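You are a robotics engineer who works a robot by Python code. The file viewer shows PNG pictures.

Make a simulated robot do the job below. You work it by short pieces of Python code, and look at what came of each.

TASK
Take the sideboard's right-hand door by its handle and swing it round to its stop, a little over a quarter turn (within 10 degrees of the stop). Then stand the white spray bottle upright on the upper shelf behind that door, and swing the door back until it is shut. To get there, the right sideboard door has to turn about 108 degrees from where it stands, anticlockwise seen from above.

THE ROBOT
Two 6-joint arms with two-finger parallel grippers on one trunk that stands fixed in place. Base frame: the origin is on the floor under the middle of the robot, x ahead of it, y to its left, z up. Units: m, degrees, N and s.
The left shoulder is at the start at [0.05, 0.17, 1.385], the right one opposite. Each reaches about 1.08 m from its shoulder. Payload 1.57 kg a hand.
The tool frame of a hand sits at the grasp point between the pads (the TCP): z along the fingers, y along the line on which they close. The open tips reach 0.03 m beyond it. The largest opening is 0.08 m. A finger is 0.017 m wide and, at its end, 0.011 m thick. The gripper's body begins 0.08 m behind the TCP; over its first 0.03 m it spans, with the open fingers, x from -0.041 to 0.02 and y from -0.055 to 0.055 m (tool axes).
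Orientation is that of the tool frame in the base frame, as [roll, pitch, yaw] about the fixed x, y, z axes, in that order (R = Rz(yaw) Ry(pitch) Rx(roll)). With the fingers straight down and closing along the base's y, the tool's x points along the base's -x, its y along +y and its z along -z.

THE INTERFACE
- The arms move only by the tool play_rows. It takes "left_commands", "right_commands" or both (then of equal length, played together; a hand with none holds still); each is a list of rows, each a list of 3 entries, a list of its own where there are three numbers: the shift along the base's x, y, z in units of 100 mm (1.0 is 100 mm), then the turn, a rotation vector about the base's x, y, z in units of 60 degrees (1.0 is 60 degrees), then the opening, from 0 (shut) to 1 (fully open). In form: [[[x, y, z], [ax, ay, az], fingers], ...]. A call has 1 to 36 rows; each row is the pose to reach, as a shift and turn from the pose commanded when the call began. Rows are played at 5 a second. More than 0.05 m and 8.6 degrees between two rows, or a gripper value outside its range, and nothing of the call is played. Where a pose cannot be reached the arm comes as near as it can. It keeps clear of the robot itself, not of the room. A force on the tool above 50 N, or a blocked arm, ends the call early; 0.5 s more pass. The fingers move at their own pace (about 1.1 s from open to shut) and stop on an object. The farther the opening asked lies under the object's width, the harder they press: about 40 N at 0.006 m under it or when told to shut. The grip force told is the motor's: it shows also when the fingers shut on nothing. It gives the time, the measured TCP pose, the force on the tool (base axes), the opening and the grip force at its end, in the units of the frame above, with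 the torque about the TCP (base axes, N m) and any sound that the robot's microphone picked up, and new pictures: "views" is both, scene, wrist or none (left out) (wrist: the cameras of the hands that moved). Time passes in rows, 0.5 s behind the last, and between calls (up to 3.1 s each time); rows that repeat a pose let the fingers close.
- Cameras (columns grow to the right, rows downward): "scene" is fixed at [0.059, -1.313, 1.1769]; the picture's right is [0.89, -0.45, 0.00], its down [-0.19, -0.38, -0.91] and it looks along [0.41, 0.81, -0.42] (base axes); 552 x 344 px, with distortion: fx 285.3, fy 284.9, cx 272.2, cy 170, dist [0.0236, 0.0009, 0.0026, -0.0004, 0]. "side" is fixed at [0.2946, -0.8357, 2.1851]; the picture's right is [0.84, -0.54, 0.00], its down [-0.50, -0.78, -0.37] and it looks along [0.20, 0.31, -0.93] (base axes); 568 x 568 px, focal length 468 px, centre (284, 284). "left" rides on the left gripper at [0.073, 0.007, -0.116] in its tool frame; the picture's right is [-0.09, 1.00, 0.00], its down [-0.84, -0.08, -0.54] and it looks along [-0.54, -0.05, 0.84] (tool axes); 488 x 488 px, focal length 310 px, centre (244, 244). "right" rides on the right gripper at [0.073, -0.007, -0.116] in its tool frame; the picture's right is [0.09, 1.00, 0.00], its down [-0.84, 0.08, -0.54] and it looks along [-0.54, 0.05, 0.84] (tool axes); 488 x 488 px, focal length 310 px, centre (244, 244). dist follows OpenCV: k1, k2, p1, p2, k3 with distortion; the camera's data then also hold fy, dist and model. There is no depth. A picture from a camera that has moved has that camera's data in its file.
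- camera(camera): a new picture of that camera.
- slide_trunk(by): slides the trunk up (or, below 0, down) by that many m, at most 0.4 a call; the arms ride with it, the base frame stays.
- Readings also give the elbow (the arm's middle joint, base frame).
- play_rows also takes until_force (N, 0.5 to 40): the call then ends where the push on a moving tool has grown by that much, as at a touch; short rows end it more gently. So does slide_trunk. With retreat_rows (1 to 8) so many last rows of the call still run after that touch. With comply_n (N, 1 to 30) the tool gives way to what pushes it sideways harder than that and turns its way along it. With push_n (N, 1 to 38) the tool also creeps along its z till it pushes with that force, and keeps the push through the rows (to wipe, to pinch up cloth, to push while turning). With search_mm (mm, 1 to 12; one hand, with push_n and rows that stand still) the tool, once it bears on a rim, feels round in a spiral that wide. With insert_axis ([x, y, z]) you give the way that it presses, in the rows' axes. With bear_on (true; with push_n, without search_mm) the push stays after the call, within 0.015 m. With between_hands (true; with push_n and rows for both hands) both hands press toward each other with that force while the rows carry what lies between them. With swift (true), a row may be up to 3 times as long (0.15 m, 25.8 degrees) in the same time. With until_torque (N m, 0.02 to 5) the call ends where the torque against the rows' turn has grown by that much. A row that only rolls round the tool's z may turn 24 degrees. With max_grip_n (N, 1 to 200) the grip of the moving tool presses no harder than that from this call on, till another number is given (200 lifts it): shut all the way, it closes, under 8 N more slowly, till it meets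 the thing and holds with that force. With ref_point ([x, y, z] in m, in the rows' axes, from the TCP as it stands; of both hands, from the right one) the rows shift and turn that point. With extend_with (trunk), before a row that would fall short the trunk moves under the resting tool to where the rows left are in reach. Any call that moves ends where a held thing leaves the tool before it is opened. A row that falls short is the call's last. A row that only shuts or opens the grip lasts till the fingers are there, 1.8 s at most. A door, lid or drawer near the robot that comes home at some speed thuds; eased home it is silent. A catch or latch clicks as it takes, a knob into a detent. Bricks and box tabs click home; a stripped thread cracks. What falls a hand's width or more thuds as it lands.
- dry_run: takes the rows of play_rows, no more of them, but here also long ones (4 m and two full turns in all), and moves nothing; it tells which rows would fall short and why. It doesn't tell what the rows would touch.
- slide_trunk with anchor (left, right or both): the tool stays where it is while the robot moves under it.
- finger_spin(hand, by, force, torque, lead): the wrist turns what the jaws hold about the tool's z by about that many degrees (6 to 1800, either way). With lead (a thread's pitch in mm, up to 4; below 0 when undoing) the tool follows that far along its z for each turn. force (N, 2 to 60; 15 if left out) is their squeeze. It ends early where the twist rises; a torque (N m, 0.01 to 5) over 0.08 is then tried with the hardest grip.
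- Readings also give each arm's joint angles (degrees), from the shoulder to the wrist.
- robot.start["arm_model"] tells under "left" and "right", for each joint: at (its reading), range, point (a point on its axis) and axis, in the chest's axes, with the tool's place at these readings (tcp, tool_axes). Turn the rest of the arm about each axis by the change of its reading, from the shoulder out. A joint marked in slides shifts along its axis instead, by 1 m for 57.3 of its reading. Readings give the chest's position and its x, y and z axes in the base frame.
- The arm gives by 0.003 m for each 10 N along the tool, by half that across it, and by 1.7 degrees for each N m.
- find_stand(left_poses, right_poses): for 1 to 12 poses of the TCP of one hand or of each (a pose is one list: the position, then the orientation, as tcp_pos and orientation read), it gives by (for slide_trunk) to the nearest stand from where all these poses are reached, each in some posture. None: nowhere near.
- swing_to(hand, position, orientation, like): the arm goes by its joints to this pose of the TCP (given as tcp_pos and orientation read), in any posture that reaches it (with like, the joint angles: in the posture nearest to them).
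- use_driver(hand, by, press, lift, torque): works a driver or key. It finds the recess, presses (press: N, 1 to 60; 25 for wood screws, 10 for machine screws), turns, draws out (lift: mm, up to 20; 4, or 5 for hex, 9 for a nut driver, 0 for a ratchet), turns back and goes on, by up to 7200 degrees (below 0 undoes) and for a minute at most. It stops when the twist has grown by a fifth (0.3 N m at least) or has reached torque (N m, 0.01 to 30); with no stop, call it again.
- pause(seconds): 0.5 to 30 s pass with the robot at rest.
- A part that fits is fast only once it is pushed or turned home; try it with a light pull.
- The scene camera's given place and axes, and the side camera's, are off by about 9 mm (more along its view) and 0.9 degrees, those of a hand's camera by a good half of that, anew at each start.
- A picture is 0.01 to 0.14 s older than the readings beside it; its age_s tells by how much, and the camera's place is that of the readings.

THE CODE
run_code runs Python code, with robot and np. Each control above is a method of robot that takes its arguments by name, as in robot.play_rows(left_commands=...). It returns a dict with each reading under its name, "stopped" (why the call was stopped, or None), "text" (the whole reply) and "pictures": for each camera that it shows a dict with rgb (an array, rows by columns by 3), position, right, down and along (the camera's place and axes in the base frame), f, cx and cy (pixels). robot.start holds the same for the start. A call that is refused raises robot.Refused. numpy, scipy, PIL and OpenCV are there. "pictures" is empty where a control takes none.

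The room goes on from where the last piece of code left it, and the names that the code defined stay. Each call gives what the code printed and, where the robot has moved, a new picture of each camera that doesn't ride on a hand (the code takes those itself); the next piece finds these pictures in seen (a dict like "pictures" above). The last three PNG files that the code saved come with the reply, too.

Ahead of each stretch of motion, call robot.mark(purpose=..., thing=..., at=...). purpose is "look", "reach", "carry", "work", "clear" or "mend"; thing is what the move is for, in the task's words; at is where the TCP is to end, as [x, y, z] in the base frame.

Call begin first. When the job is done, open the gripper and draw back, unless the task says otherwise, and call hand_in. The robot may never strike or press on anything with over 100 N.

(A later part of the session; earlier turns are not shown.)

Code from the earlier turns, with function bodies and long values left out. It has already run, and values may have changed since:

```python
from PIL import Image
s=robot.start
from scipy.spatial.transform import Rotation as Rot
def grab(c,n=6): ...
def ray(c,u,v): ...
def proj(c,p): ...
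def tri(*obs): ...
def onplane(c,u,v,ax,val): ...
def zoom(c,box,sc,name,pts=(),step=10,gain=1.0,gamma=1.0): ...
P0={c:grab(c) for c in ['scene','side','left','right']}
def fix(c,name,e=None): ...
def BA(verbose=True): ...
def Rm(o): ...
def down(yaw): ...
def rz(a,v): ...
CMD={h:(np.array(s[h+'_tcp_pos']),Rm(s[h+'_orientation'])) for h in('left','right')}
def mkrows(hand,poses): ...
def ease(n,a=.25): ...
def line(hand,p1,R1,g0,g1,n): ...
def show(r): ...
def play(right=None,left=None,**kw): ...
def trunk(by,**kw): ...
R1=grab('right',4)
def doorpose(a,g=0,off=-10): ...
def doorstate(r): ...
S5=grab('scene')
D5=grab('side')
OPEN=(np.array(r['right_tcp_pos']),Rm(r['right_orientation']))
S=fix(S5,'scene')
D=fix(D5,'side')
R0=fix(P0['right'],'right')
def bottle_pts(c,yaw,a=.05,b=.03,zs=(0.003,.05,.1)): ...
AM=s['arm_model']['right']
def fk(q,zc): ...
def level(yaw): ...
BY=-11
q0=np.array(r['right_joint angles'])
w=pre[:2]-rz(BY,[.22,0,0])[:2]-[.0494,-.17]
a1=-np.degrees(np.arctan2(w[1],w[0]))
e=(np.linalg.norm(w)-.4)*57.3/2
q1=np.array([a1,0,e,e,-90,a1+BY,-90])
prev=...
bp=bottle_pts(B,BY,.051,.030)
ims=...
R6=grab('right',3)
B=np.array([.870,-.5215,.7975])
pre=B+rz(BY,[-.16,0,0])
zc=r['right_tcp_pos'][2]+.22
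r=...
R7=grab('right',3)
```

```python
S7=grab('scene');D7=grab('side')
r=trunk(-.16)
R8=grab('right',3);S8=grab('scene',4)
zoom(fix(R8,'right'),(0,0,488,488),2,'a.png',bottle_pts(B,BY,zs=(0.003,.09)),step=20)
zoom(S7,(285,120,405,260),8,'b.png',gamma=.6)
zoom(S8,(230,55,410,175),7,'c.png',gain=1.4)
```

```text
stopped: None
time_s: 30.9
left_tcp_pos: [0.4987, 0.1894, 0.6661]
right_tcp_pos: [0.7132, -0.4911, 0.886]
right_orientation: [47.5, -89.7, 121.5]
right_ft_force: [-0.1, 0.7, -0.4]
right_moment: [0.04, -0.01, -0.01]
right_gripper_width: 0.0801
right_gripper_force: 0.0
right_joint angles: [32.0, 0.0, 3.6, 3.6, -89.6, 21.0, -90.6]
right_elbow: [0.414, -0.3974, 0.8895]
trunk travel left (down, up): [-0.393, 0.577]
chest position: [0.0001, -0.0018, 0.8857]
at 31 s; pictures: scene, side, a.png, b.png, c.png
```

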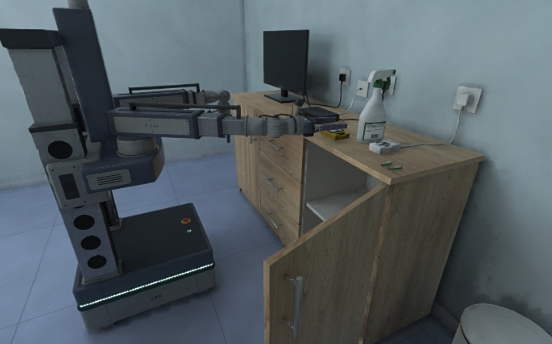

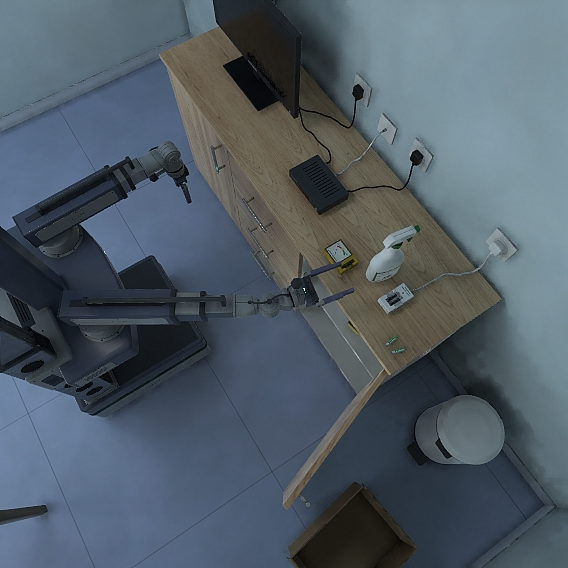

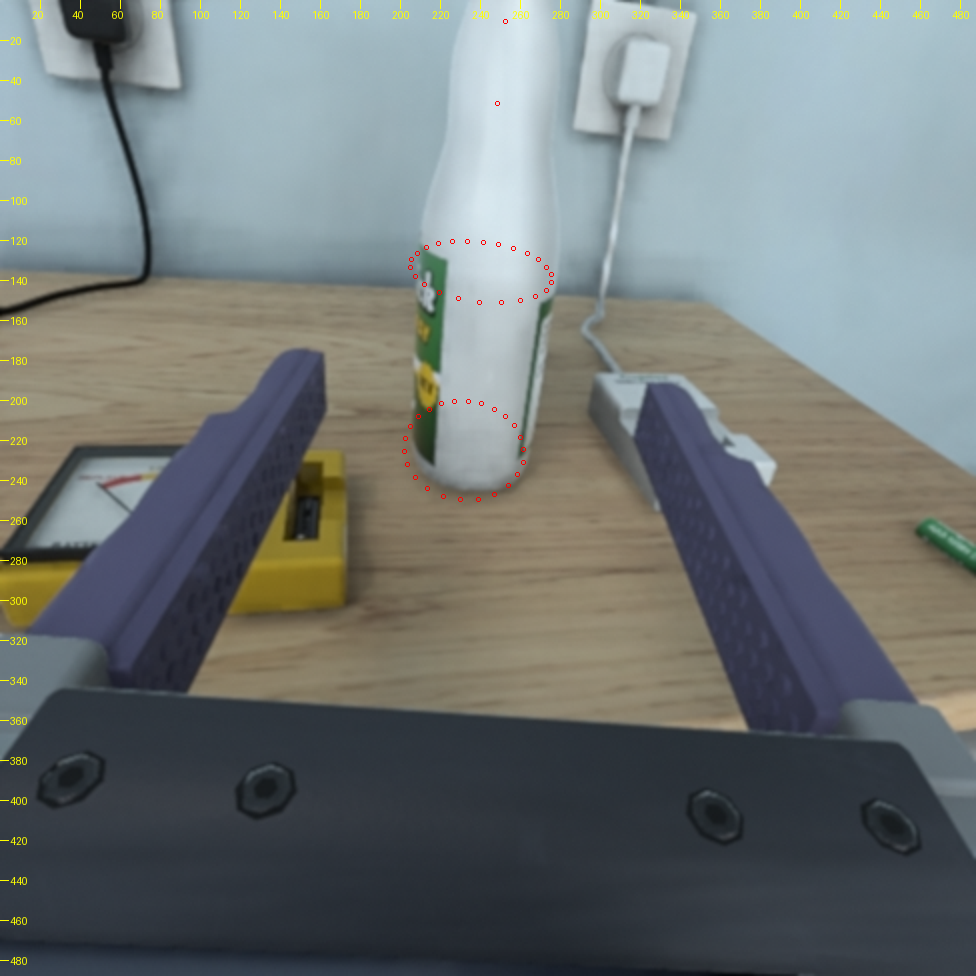

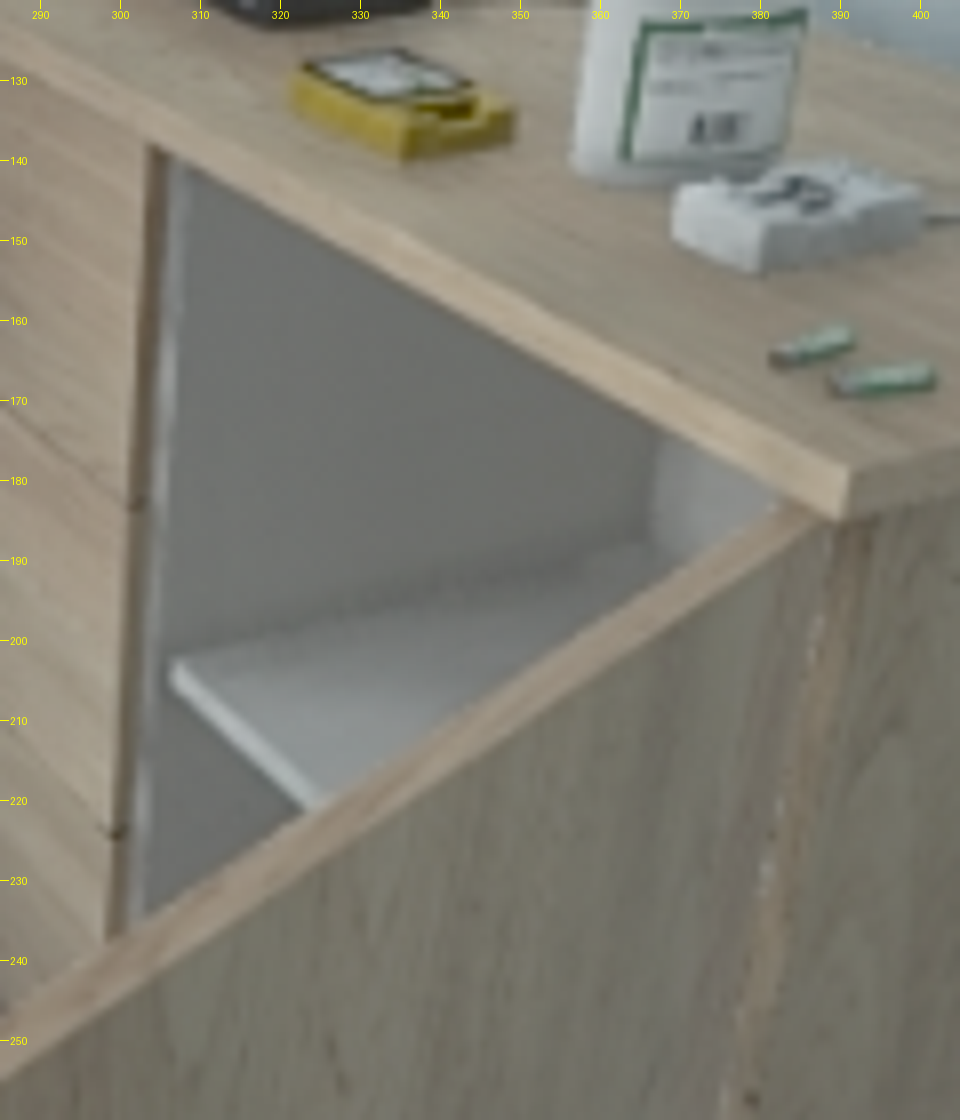

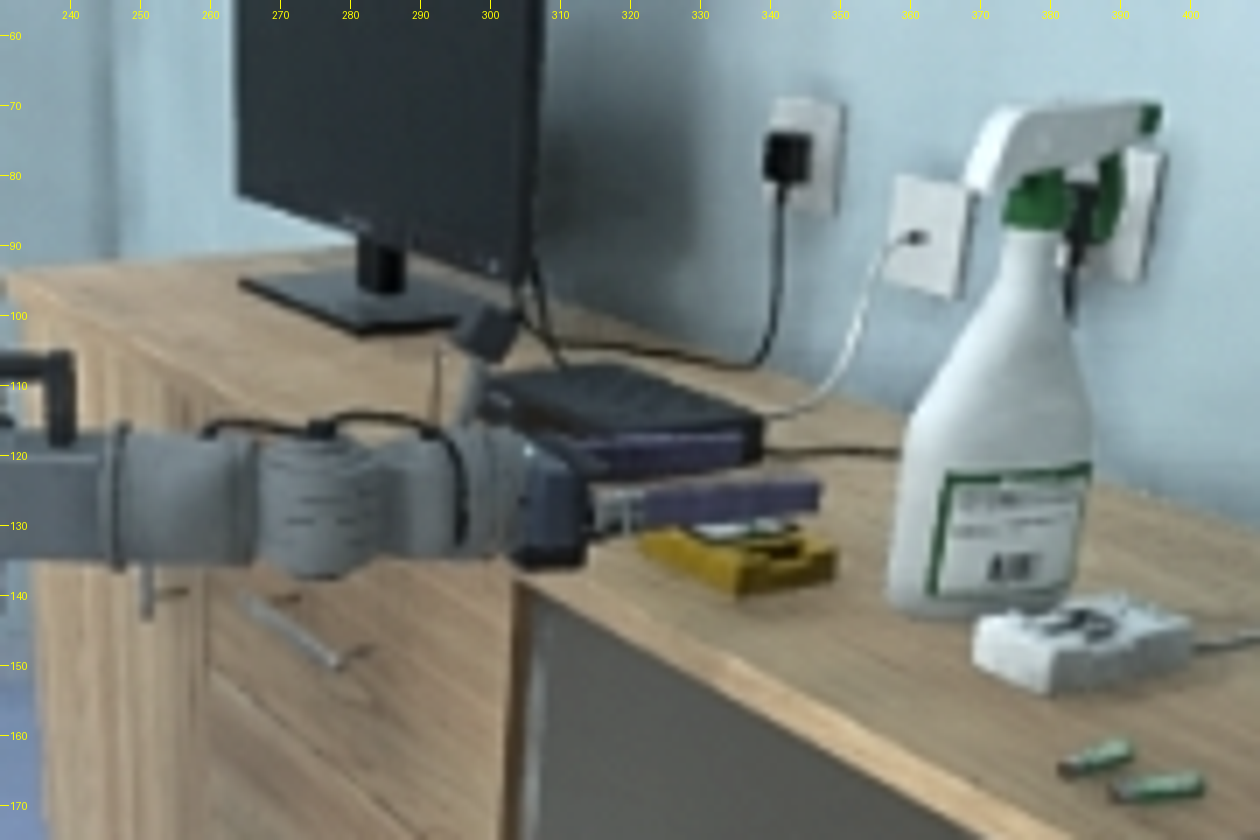

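```python
B=np.array([.870,-.5235,.7975])
zg=CMD['right'][0][2]
r=play(right=line('right',[B[0],B[1],zg],level(BY),1,1,8))
R9=grab('right',3);S9=grab('scene',4);D9=grab('side',4)
zoom(fix(R9,'right'),(0,0,488,488),2,'a.png',bottle_pts(B,BY,zs=(.089,)),step=20)
zoom(D9,(310,210,430,330),7,'b.png',gain=1.4)
zoom(S9,(280,55,410,175),7,'c.png',gain=1.4)
print('shelf corner',tri((S,306.8,202.3),(D,305.7,281.8)))
```

```text
stopped: None
time_s: 33.1
left_tcp_pos: [0.4999, 0.1894, 0.6664]
right_tcp_pos: [0.8693, -0.5229, 0.8869]
right_orientation: [68.2, -89.9, 100.8]
right_ft_force: [-0.3, -0.6, -0.3]
right_moment: [0.0, 0.01, 0.01]
right_gripper_width: 0.0801
right_gripper_force: 0.1
right_joint angles: [27.3, 0.0, 8.0, 8.0, -89.7, 16.3, -90.4]
right_elbow: [0.5678, -0.4369, 0.8889]
right joints allow a turn about the tool's z of: [260.0, -80.0]
trunk travel left (down, up): [-0.393, 0.577]
chest position: [0.0, 0.0008, 0.8871]
shelf corner (array([ 0.7425, -0.3053,  0.4331]), [0.0001, 0.0001])
at 33 s; pictures: scene, side, a.png, b.png, c.png
```

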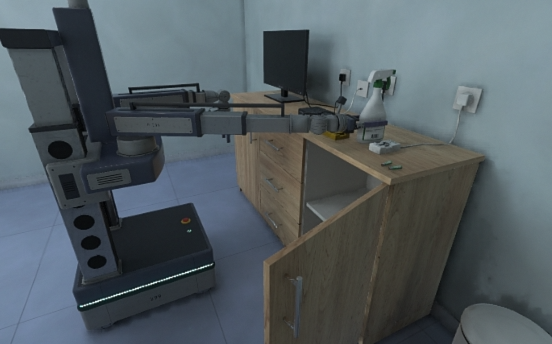

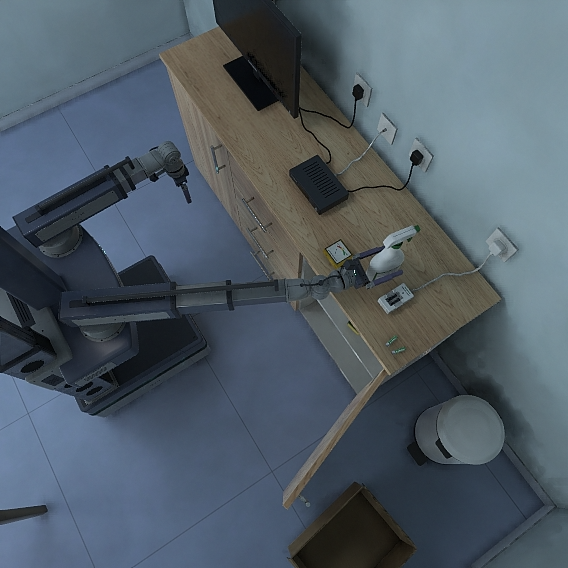

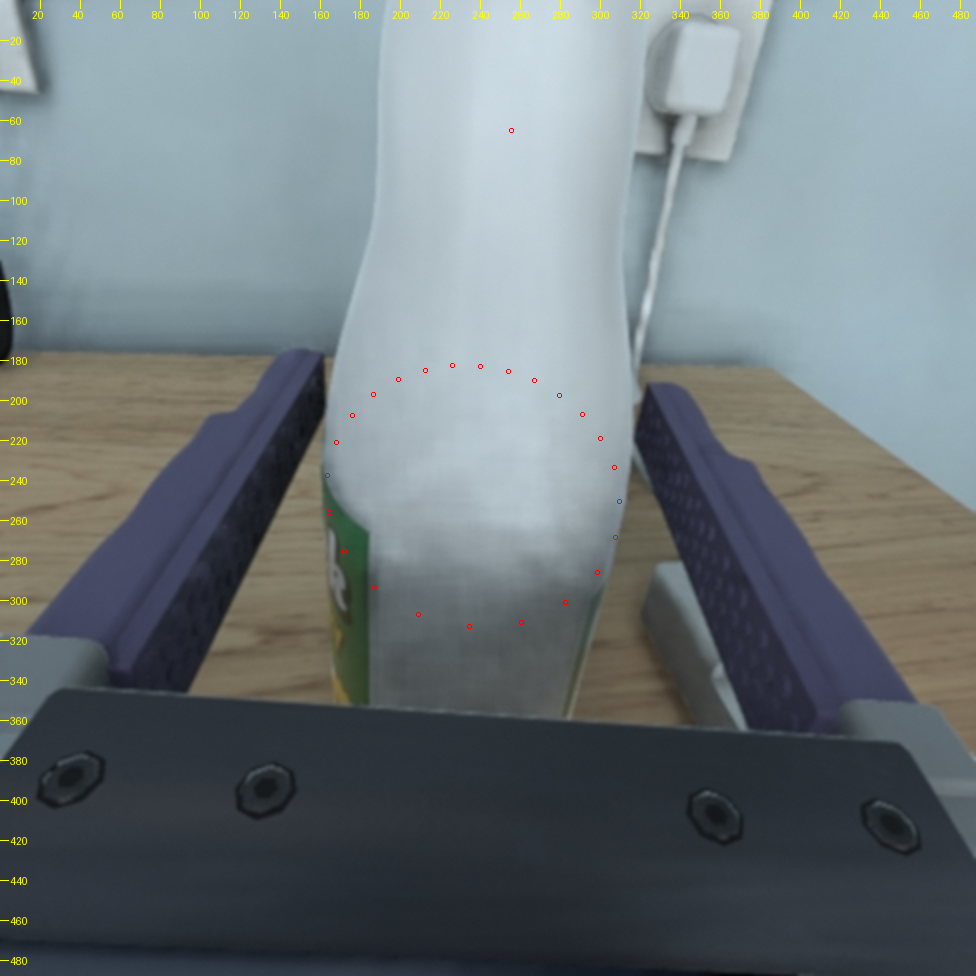

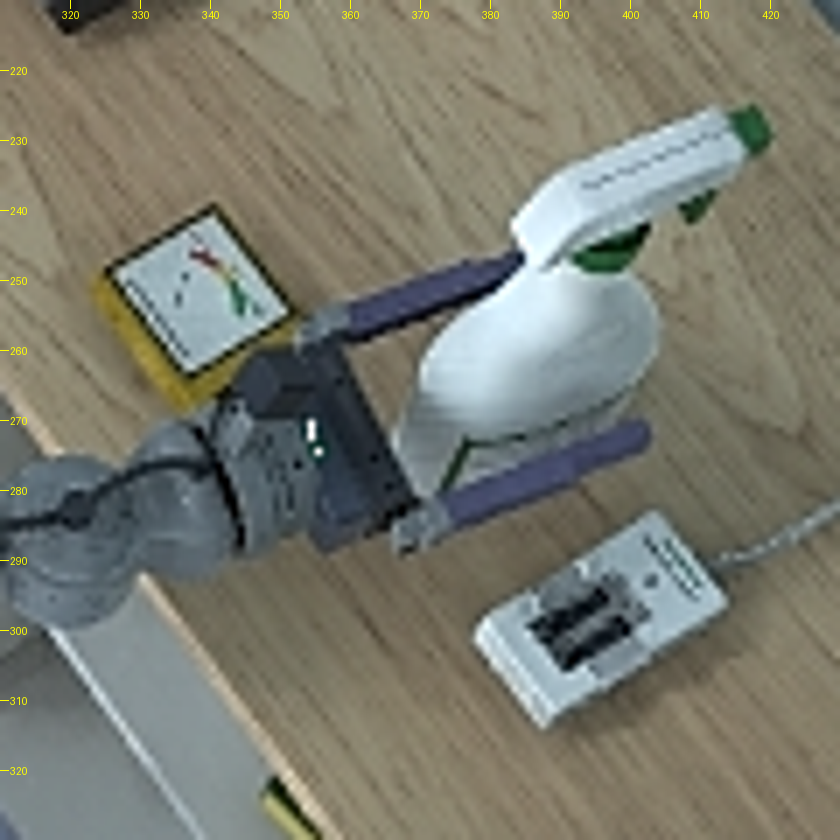

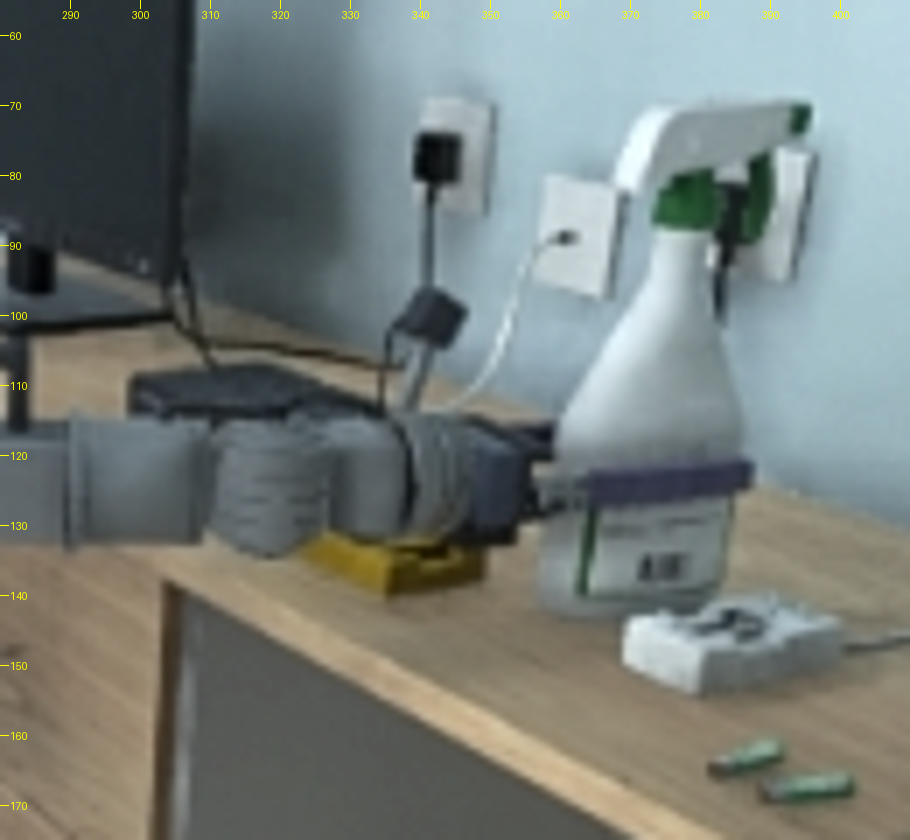

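```python
print(robot.dry_run(right_commands=mkrows('right',line('right',[.603,-.46,zg],level(BY),0,0,10)+[(np.array([.603+.25*t,-.46+.035*t,zg]),level(BY),0) for t in ease(10)]))['text'])
r=play(right=[(CMD['right'][0],level(BY),0)])
ZG=r['right_tcp_pos'][2]
assert r['right_gripper_width']>.05
robot.mark(purpose='carry',thing='white spray bottle',at=[.85,-.425,.5225])
r=trunk(.04)
R10=grab('right',3);S10=grab('scene',4)
zoom(R10,(0,0,488,488),2,'a.png',step=20)
zoom(S10,(280,40,410,175),7,'c.png',gain=1.4)
```

```text
every row is in reach
stopped: None
time_s: 34.4
left_tcp_pos: [0.4999, 0.1894, 0.6664]
right_tcp_pos: [0.8698, -0.5228, 0.8873]
right_orientation: [24.4, -89.9, 144.7]
right_ft_force: [-1.2, 2.3, 0.5]
right_mean force: [0.14, 0.76, 0.32]
right_moment: [-0.02, -0.05, 0.03]
right_gripper_width: 0.0557
right_gripper_force: 40.2
right_joint angles: [27.3, 0.0, 8.0, 8.0, -89.4, 16.3, -90.6]
right_elbow: [0.5678, -0.4369, 0.8889]
right joints allow a turn about the tool's z of: [260.0, -80.0]
trunk travel left (down, up): [-0.393, 0.577]
chest position: [0.0, 0.0009, 0.8871]
stopped: None
time_s: 35.5
left_tcp_pos: [0.5003, 0.1888, 0.7075]
right_tcp_pos: [0.8704, -0.5246, 0.927]
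right_orientation: [7.6, -89.9, 161.4]
right_ft_force: [0.1, -0.2, -8.7]
right_moment: [-0.02, 0.04, -0.02]
right_gripper_width: 0.0557
right_gripper_force: 39.4
right_joint angles: [27.3, 0.0, 8.0, 8.0, -89.3, 16.4, -90.8]
right_elbow: [0.5632, -0.437, 0.9282]
trunk travel left (down, up): [-0.433, 0.537]
chest position: [0.0015, -0.0012, 0.9282]
at 36 s; pictures: scene, side, a.png, c.png
```

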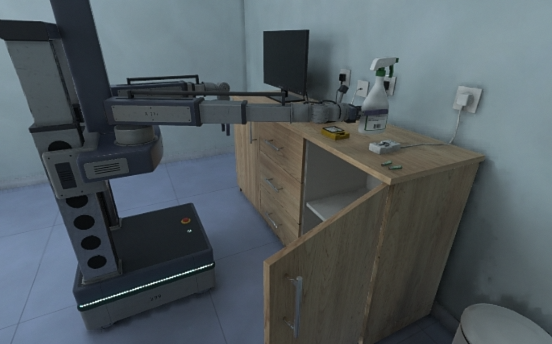

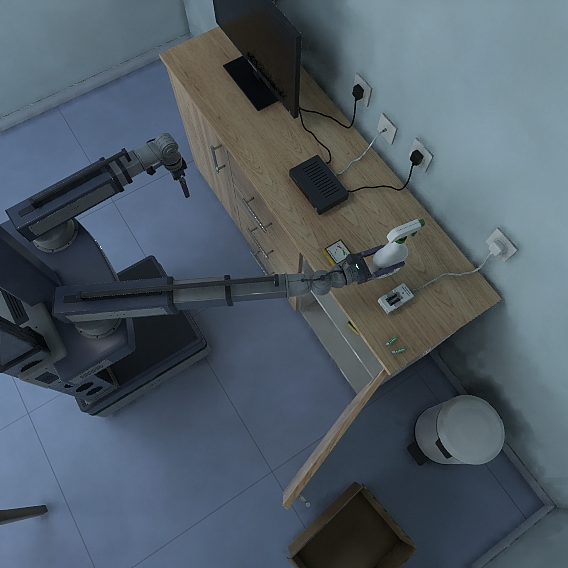

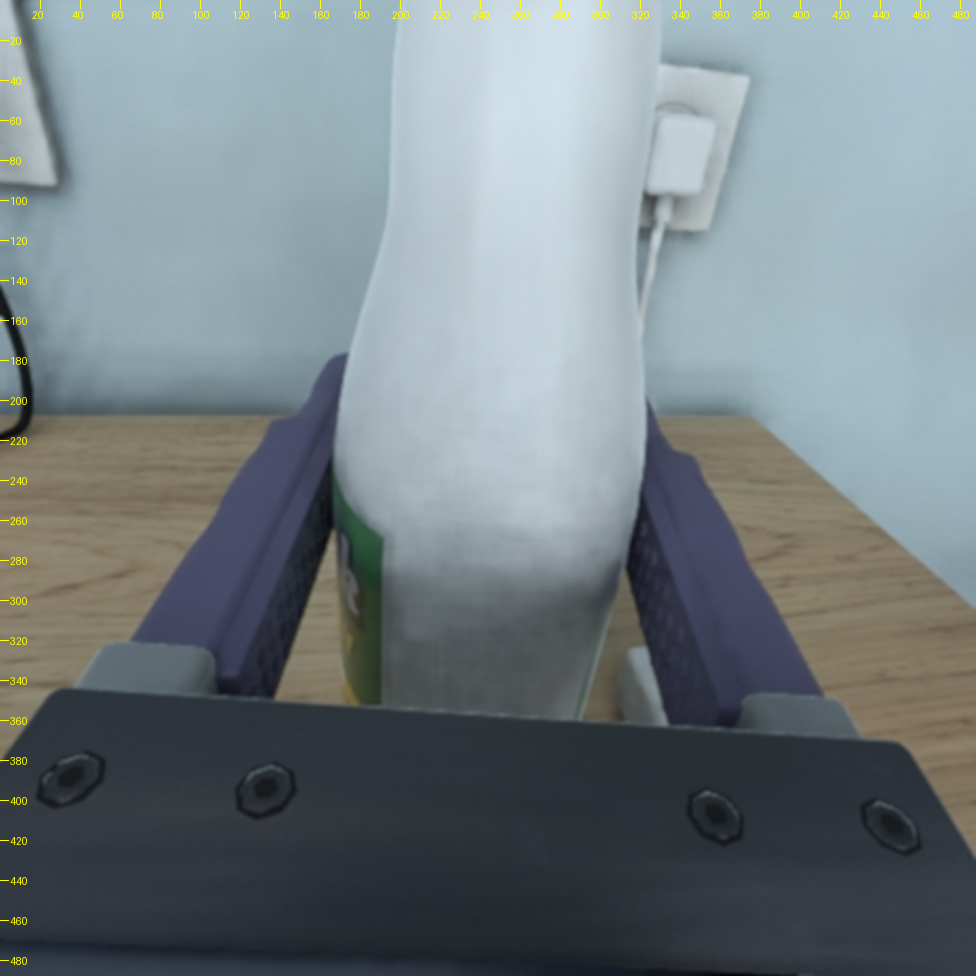

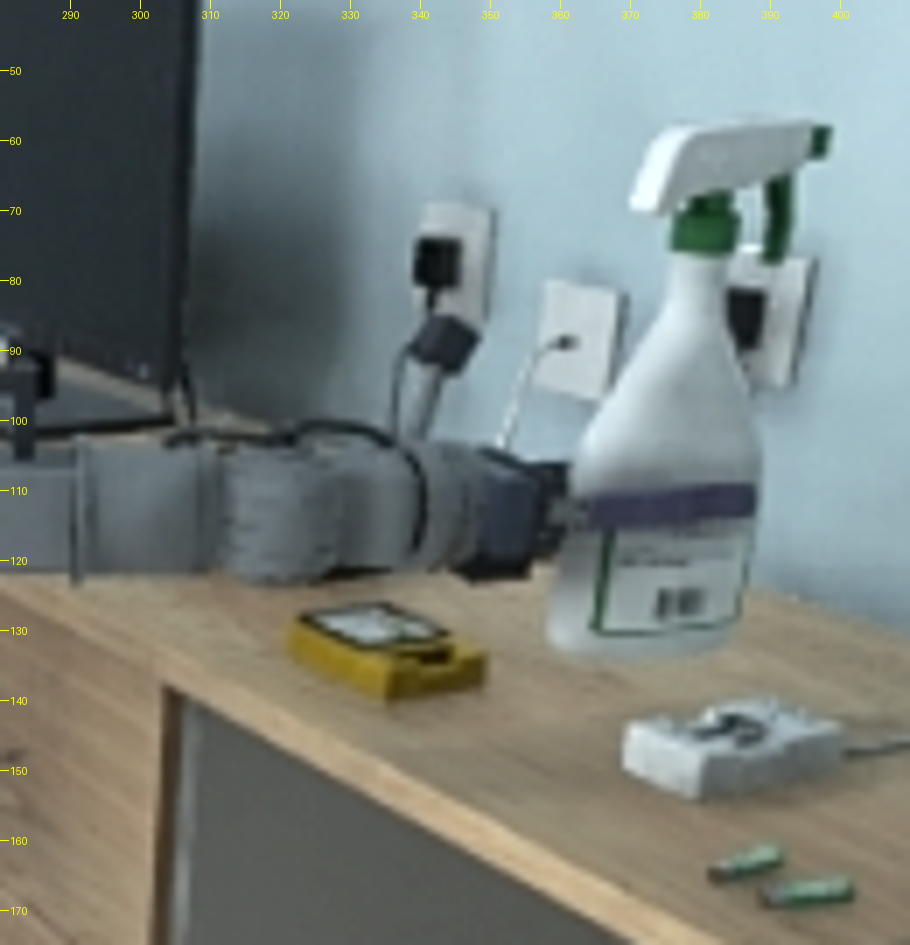

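```python
r=play(right=line('right',[.603,-.46,CMD['right'][0][2]],level(BY),0,0,11))
assert not r['stopped'] and r['right_tcp_pos'][0]<.61
r=trunk(.548-r['right_tcp_pos'][2])
R11=grab('right',5);S11=grab('scene',5);D11=grab('side',5)
Bc=np.array(r['right_tcp_pos'])-[0,0,.09]
zoom(fix(R11,'right'),(0,0,488,488),2,'a.png',bottle_pts([.85,-.425,.433],BY,zs=(0,))[:24]+[[.7425,y,.433] for y in np.arange(-.75,-.3,.05)]+[[1.115,y,.433] for y in np.arange(-.75,-.3,.05)],step=20,gamma=.7)
zoom(fix(S11,'scene'),(250,120,400,260),7,'b.png',bottle_pts(Bc,BY,zs=(0,)),gamma=.7)
zoom(D11,(240,230,400,400),6,'c.png',gamma=.7)
```

```text
stopped: None
time_s: 38.1
left_tcp_pos: [0.4999, 0.1889, 0.7078]
right_tcp_pos: [0.6035, -0.4598, 0.9273]
right_orientation: [27.9, -90.0, 141.3]
right_ft_force: [0.9, 0.0, -8.1]
right_moment: [-0.02, 0.0, -0.04]
right_gripper_width: 0.0557
right_gripper_force: 39.5
right_joint angles: [36.4, 0.0, 0.5, 0.5, -89.7, 25.4, -90.4]
right_elbow: [0.3057, -0.3578, 0.9295]
right joints allow a turn about the tool's z of: [260.0, -80.0]
trunk travel left (down, up): [-0.433, 0.537]
chest position: [-0.0, -0.0006, 0.928]
stopped: None
time_s: 42.8
left_tcp_pos: [0.4996, 0.1892, 0.3268]
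right_tcp_pos: [0.6029, -0.461, 0.5484]
right_orientation: [10.3, -89.8, 158.6]
right_ft_force: [-0.7, 0.7, -7.6]
right_moment: [-0.01, 0.0, 0.01]
right_gripper_width: 0.0557
right_gripper_force: 40.0
right_joint angles: [36.4, 0.0, 0.5, 0.5, -89.4, 25.4, -90.6]
right_elbow: [0.3051, -0.3598, 0.5479]
trunk travel left (down, up): [-0.054, 0.916]
chest position: [0.0007, 0.0004, 0.5491]
at 43 s; pictures: scene, side, a.png, b.png, c.png
```

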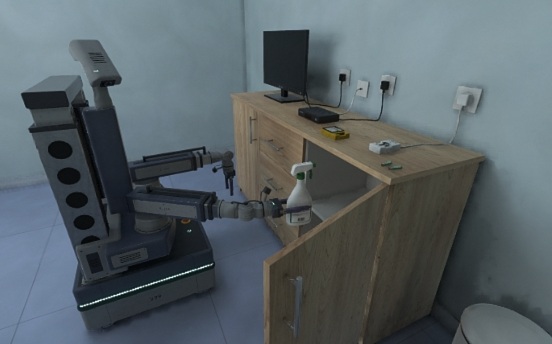

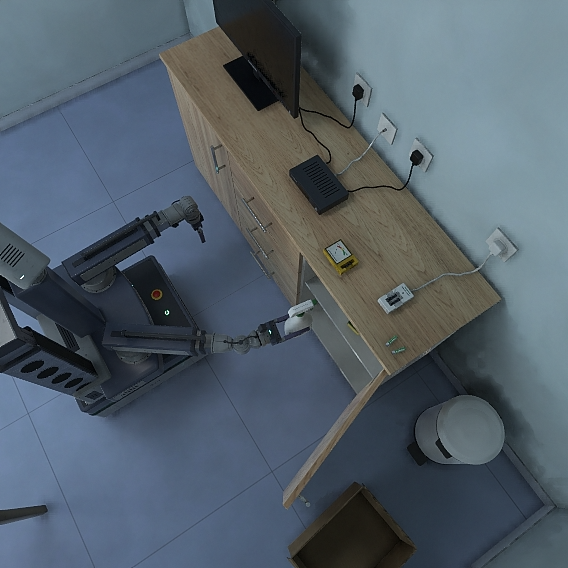

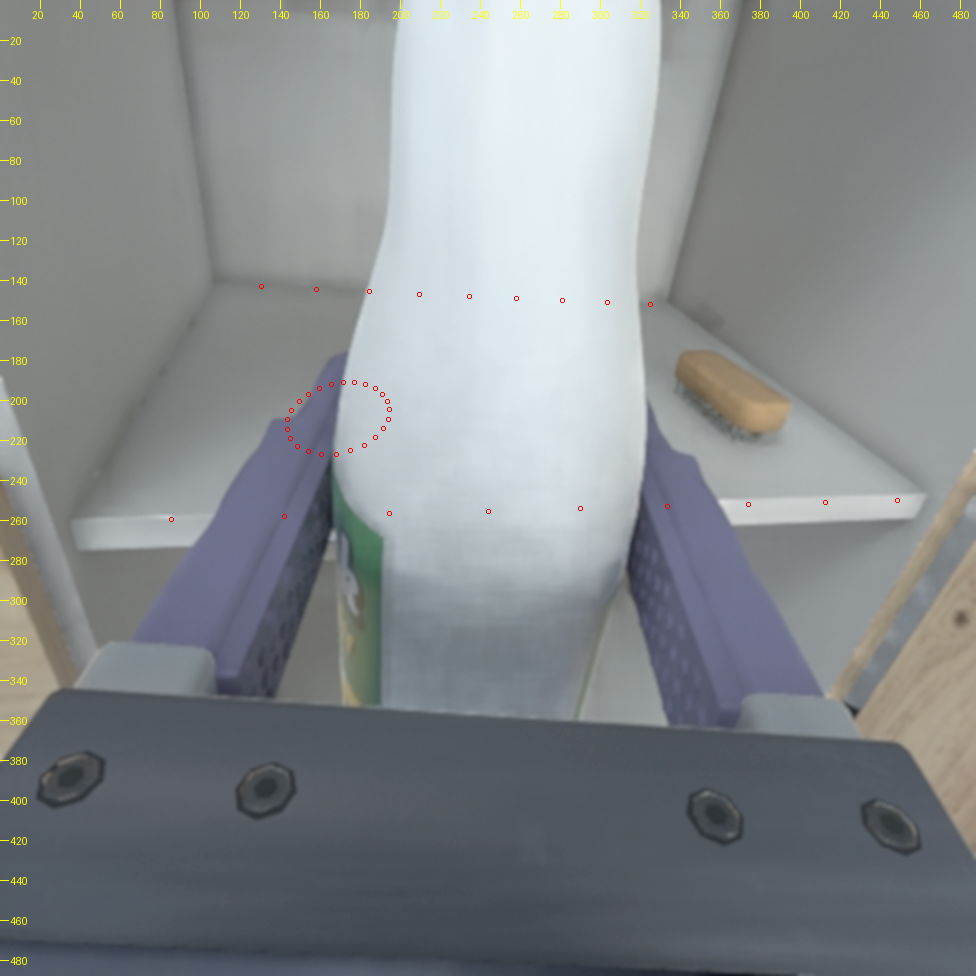

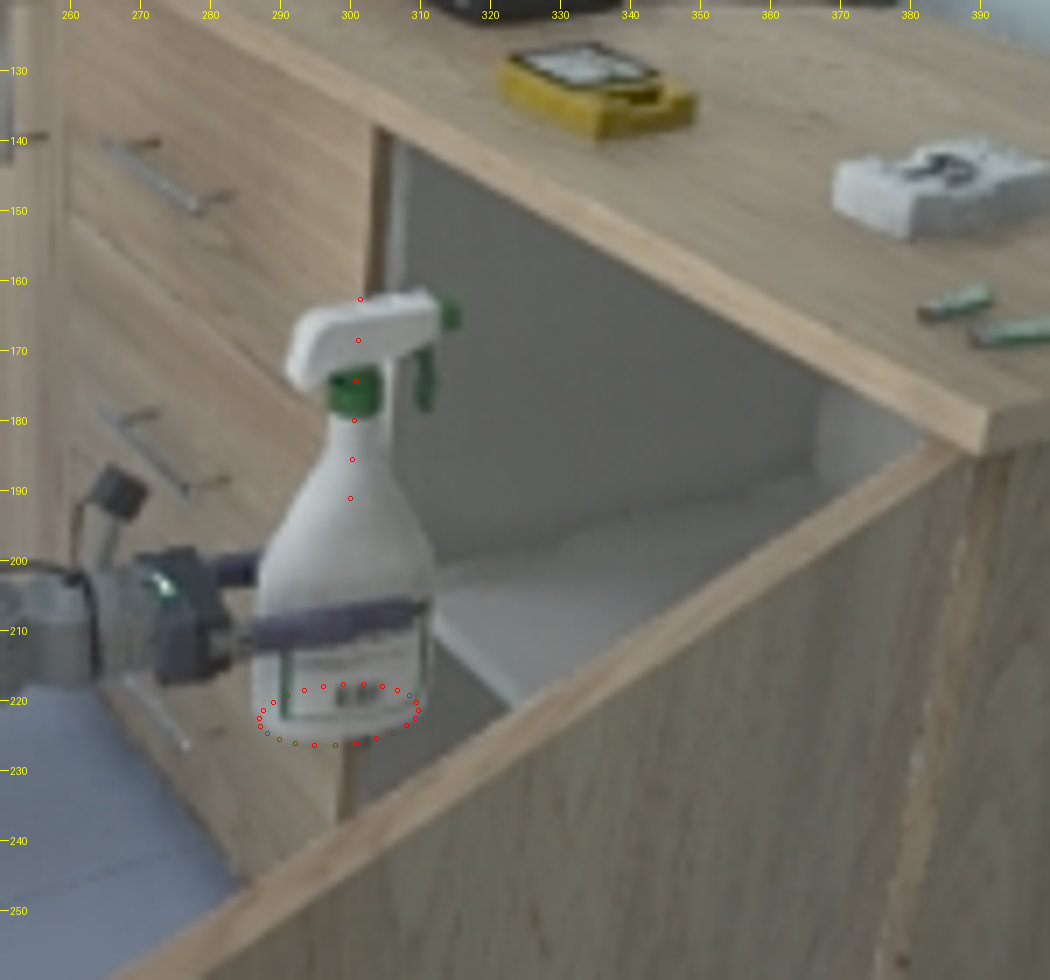

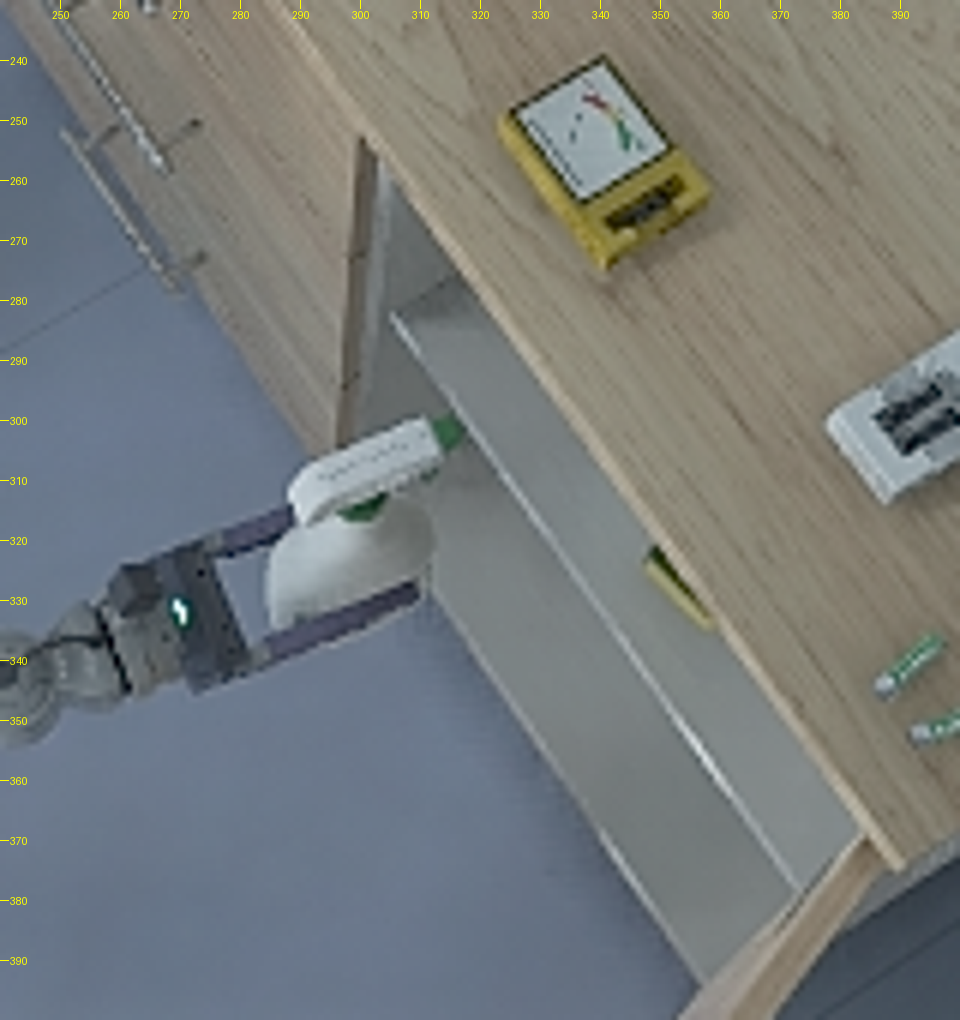

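```python
r=play(right=line('right',[.85,-.425,CMD['right'][0][2]],level(BY),0,0,12))
assert not r['stopped'] and abs(r['right_ft_force'][2]+8.2)<3 and np.linalg.norm(r['right_ft_force'][:2])<4
R12=grab('right',3)
r=trunk(-.033,until_force=6)
R13=grab('right',3);S13=grab('scene',5);D13=grab('side',5)
Bc=np.array(r['right_tcp_pos'])-[0,0,.09]
zoom(R13,(0,0,488,488),2,'a.png',step=20,gamma=.7)
zoom(fix(S13,'scene'),(250,120,400,260),7,'b.png',bottle_pts(Bc,BY,zs=(0,)),gamma=.7)
zoom(D13,(240,230,400,400),6,'c.png',gamma=.7)
```

```text
stopped: None
time_s: 45.6
left_tcp_pos: [0.4997, 0.1893, 0.3267]
right_tcp_pos: [0.8517, -0.425, 0.5466]
right_orientation: [11.3, -89.9, 157.6]
right_ft_force: [-0.2, 1.1, -8.1]
right_moment: [-0.01, 0.02, -0.03]
right_gripper_width: 0.0557
right_gripper_force: 40.2
right_joint angles: [20.0, 0.0, 6.4, 6.4, -88.7, 9.0, -91.3]
right_elbow: [0.5407, -0.3494, 0.5499]
right joints allow a turn about the tool's z of: [260.0, -80.0]
trunk travel left (down, up): [-0.054, 0.916]
chest position: [0.0009, 0.0004, 0.5492]
stopped: the force on the tool changed by as much as was asked; the commanded pose is now the measured one
time_s: 48.0
left_tcp_pos: [0.4983, 0.1902, 0.3007]
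right_tcp_pos: [0.8512, -0.4255, 0.522]
right_orientation: [14.2, -89.7, 154.7]
right_ft_force: [-0.3, -0.3, -7.7]
right_moment: [-0.02, 0.03, 0.02]
right_gripper_width: 0.0557
right_gripper_force: 39.3
right_joint angles: [20.1, 0.0, 6.4, 6.4, -87.7, 9.1, -92.4]
right_elbow: [0.5427, -0.3498, 0.524]
trunk travel left (down, up): [-0.027, 0.943]
chest position: [0.0009, 0.0004, 0.5209]
stopped: the force on the tool changed by as much as was asked; the commanded pose is now the measured one
at 48 s; pictures: scene, side, a.png, b.png, c.png
```

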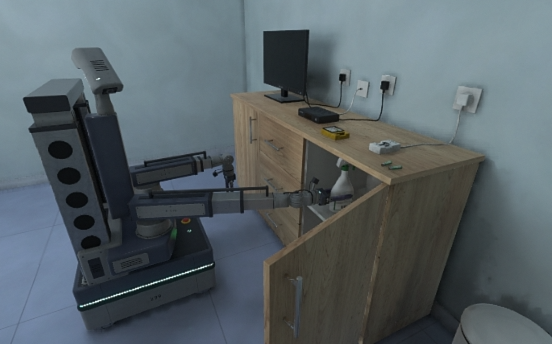

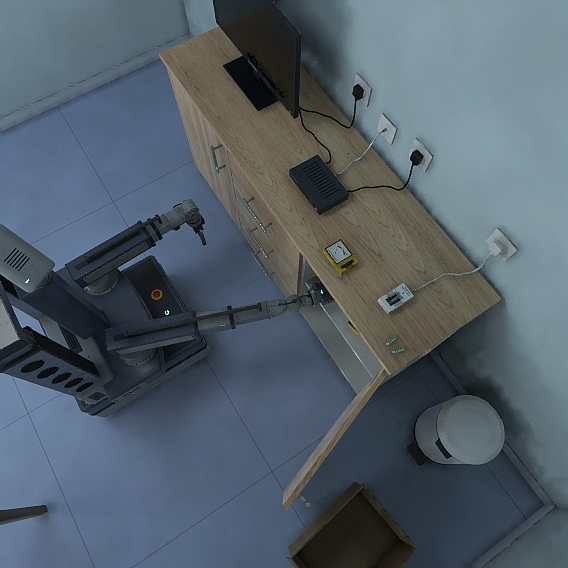

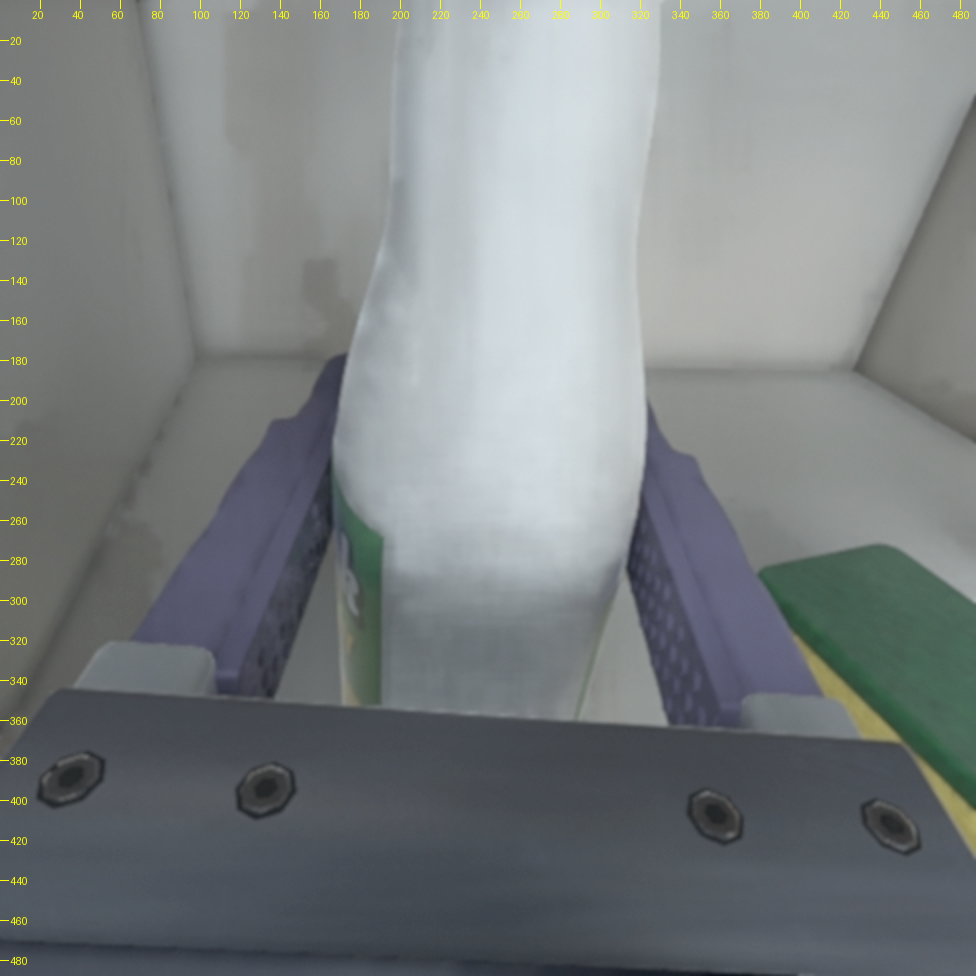

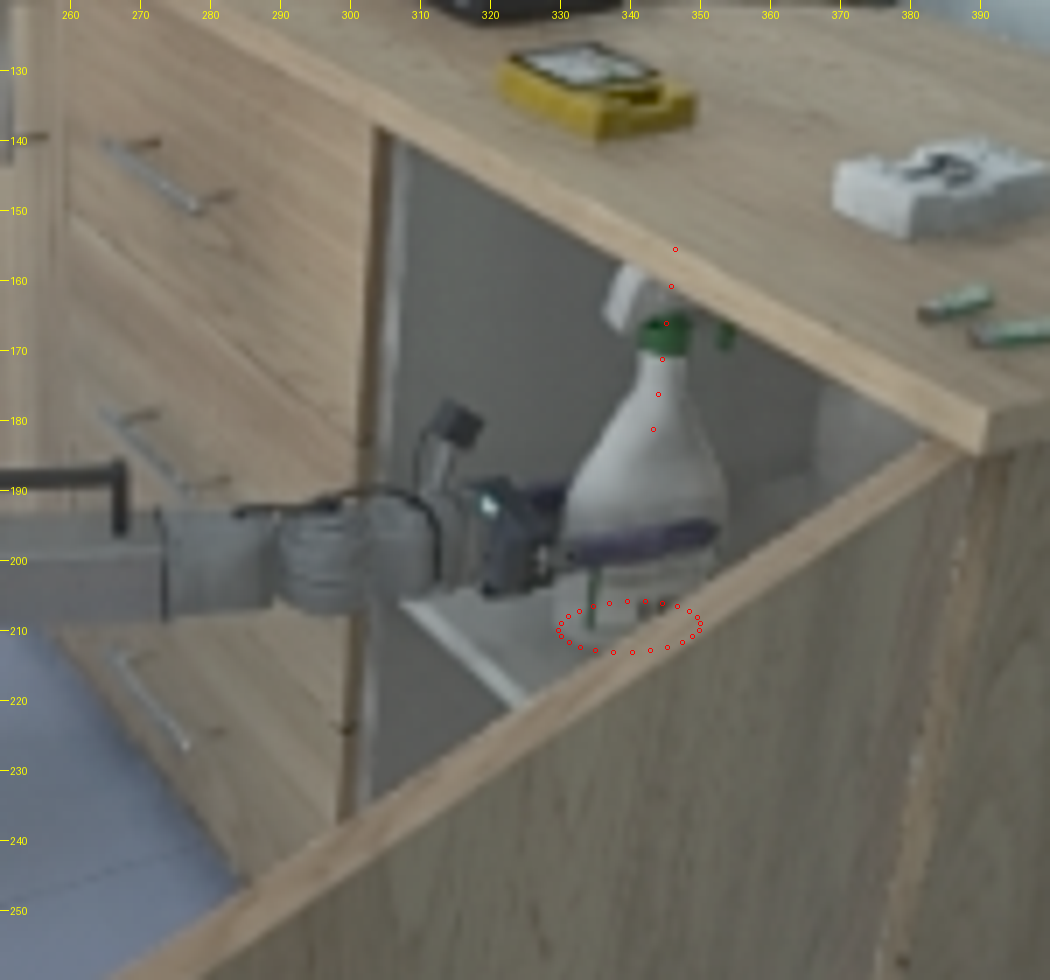

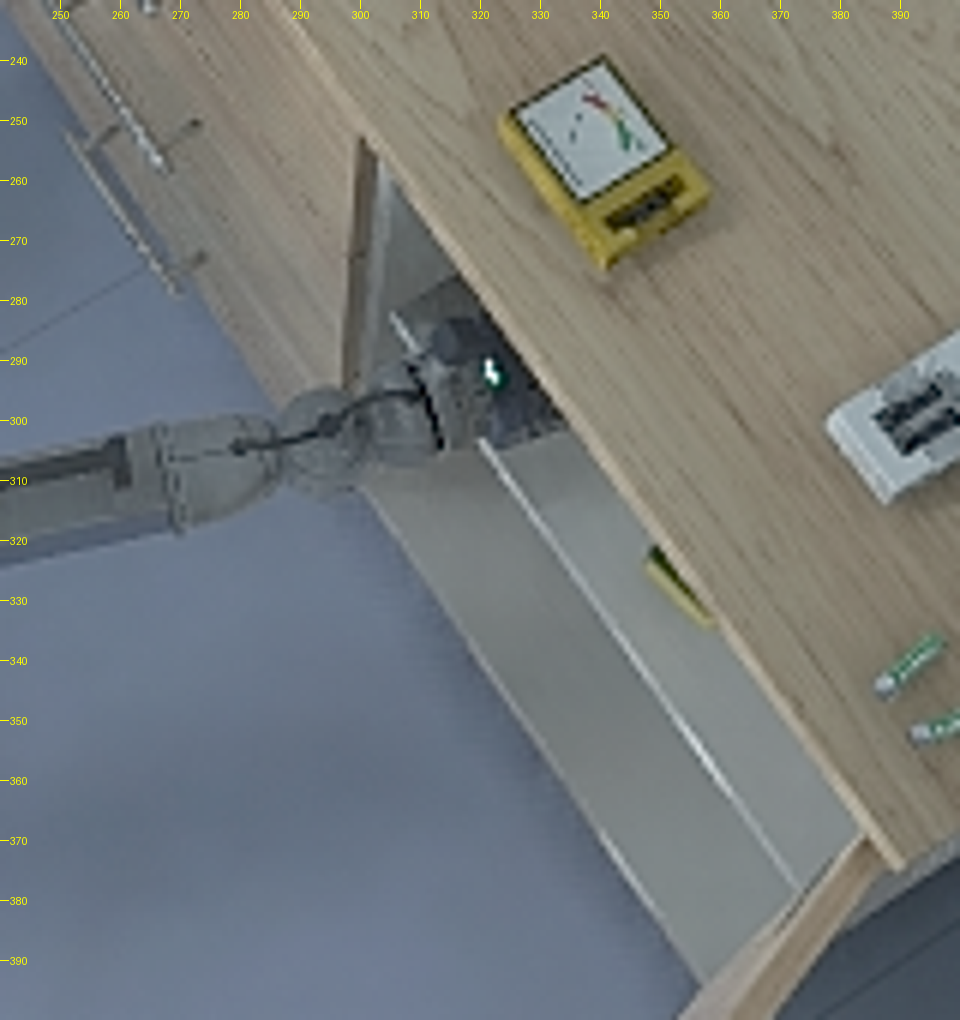

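```python
try:
    r=trunk(-.0015)
except robot.Refused as e:
    print('refused',e)
```

```text
stopped: None
time_s: 48.6
left_tcp_pos: [0.4982, 0.1902, 0.3006]
right_tcp_pos: [0.8508, -0.4253, 0.5219]
right_orientation: [24.2, -89.8, 144.9]
right_ft_force: [1.4, -0.1, 5.5]
right_moment: [-0.02, 0.09, -0.03]
right_gripper_width: 0.0557
right_gripper_force: 39.8
right_joint angles: [20.1, 0.0, 6.4, 6.4, -89.0, 9.1, -91.1]
right_elbow: [0.5418, -0.3467, 0.524]
trunk travel left (down, up): [-0.026, 0.944]
chest position: [0.0004, 0.0007, 0.5204]
at 49 s; pictures: scene, side
```

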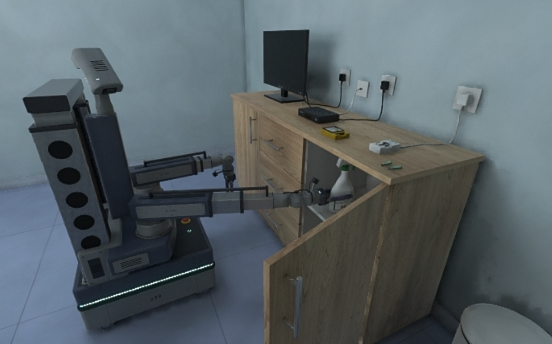

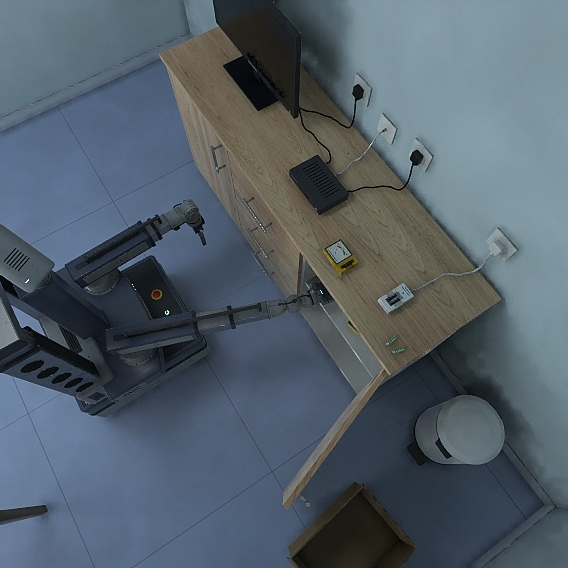

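```python
CMD['right']=(np.r_[r['right_tcp_pos'][:2],.5205],level(BY))
p0=CMD['right'][0];BP=np.r_[p0[:2],.432]
robot.mark(purpose='clear',thing='white spray bottle',at=[.62,-.43,.5205])
r=play(right=[(p0,level(BY),1)])
assert r['right_gripper_width']>.075
ps=[]
for t in ease(10):
    d=.225*t;k=max(0,(d-.10)/.125)
    ps.append((p0+rz(BY,[-d,-.05*k*k,0]),level(BY),1-.5*k))
print(ps[-1][0]);dr=robot.dry_run(right_commands=mkrows('right',ps))['text'];print(dr)
assert 'every row' in dr
r=play(right=ps)
R14=grab('right',3);S14=grab('scene',5)
zoom(fix(R14,'right'),(0,0,488,488),2,'a.png',bottle_pts(BP,BY,zs=(0.002,)),step=20,gamma=.9)
zoom(fix(S14,'scene'),(250,120,400,344),6,'b.png',bottle_pts(BP,BY,zs=(0,))+[np.r_[OPEN[0][:2],.7404],np.r_[OPEN[0][:2],.5724]],gamma=.7)
```

```text
stopped: None
time_s: 49.8
left_tcp_pos: [0.4984, 0.1901, 0.3002]
right_tcp_pos: [0.8509, -0.4254, 0.5215]
right_orientation: [16.9, -89.8, 152.3]
right_ft_force: [0.2, 0.0, -0.7]
right_mean force: [0.31, -0.03, 3.1]
right_moment: [0.0, 0.0, -0.01]
right_gripper_width: 0.0796
right_gripper_force: 0.0
right_joint angles: [20.1, 0.0, 6.4, 6.4, -88.5, 9.1, -91.6]
right_elbow: [0.5418, -0.3467, 0.524]
right joints allow a turn about the tool's z of: [260.0, -80.0]
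trunk travel left (down, up): [-0.026, 0.944]
chest position: [0.0006, -0.0005, 0.5195]
[ 0.62039343 -0.43144934  0.5205    ]
every row is in reach
stopped: None
time_s: 52.5
left_tcp_pos: [0.4983, 0.19, 0.3004]
right_tcp_pos: [0.6204, -0.4308, 0.5216]
right_orientation: [2.1, -89.7, 166.9]
right_ft_force: [-0.2, 0.0, 0.4]
right_moment: [-0.03, 0.02, -0.03]
right_gripper_width: 0.0393
right_gripper_force: 0.1
right_joint angles: [31.9, 0.0, 0.5, 0.5, -89.2, 21.0, -90.7]
right_elbow: [0.317, -0.3358, 0.517]
right joints allow a turn about the tool's z of: [260.0, -80.0]
trunk travel left (down, up): [-0.026, 0.944]
chest position: [0.0004, -0.0005, 0.5196]
at 53 s; pictures: scene, side, a.png, b.png
```

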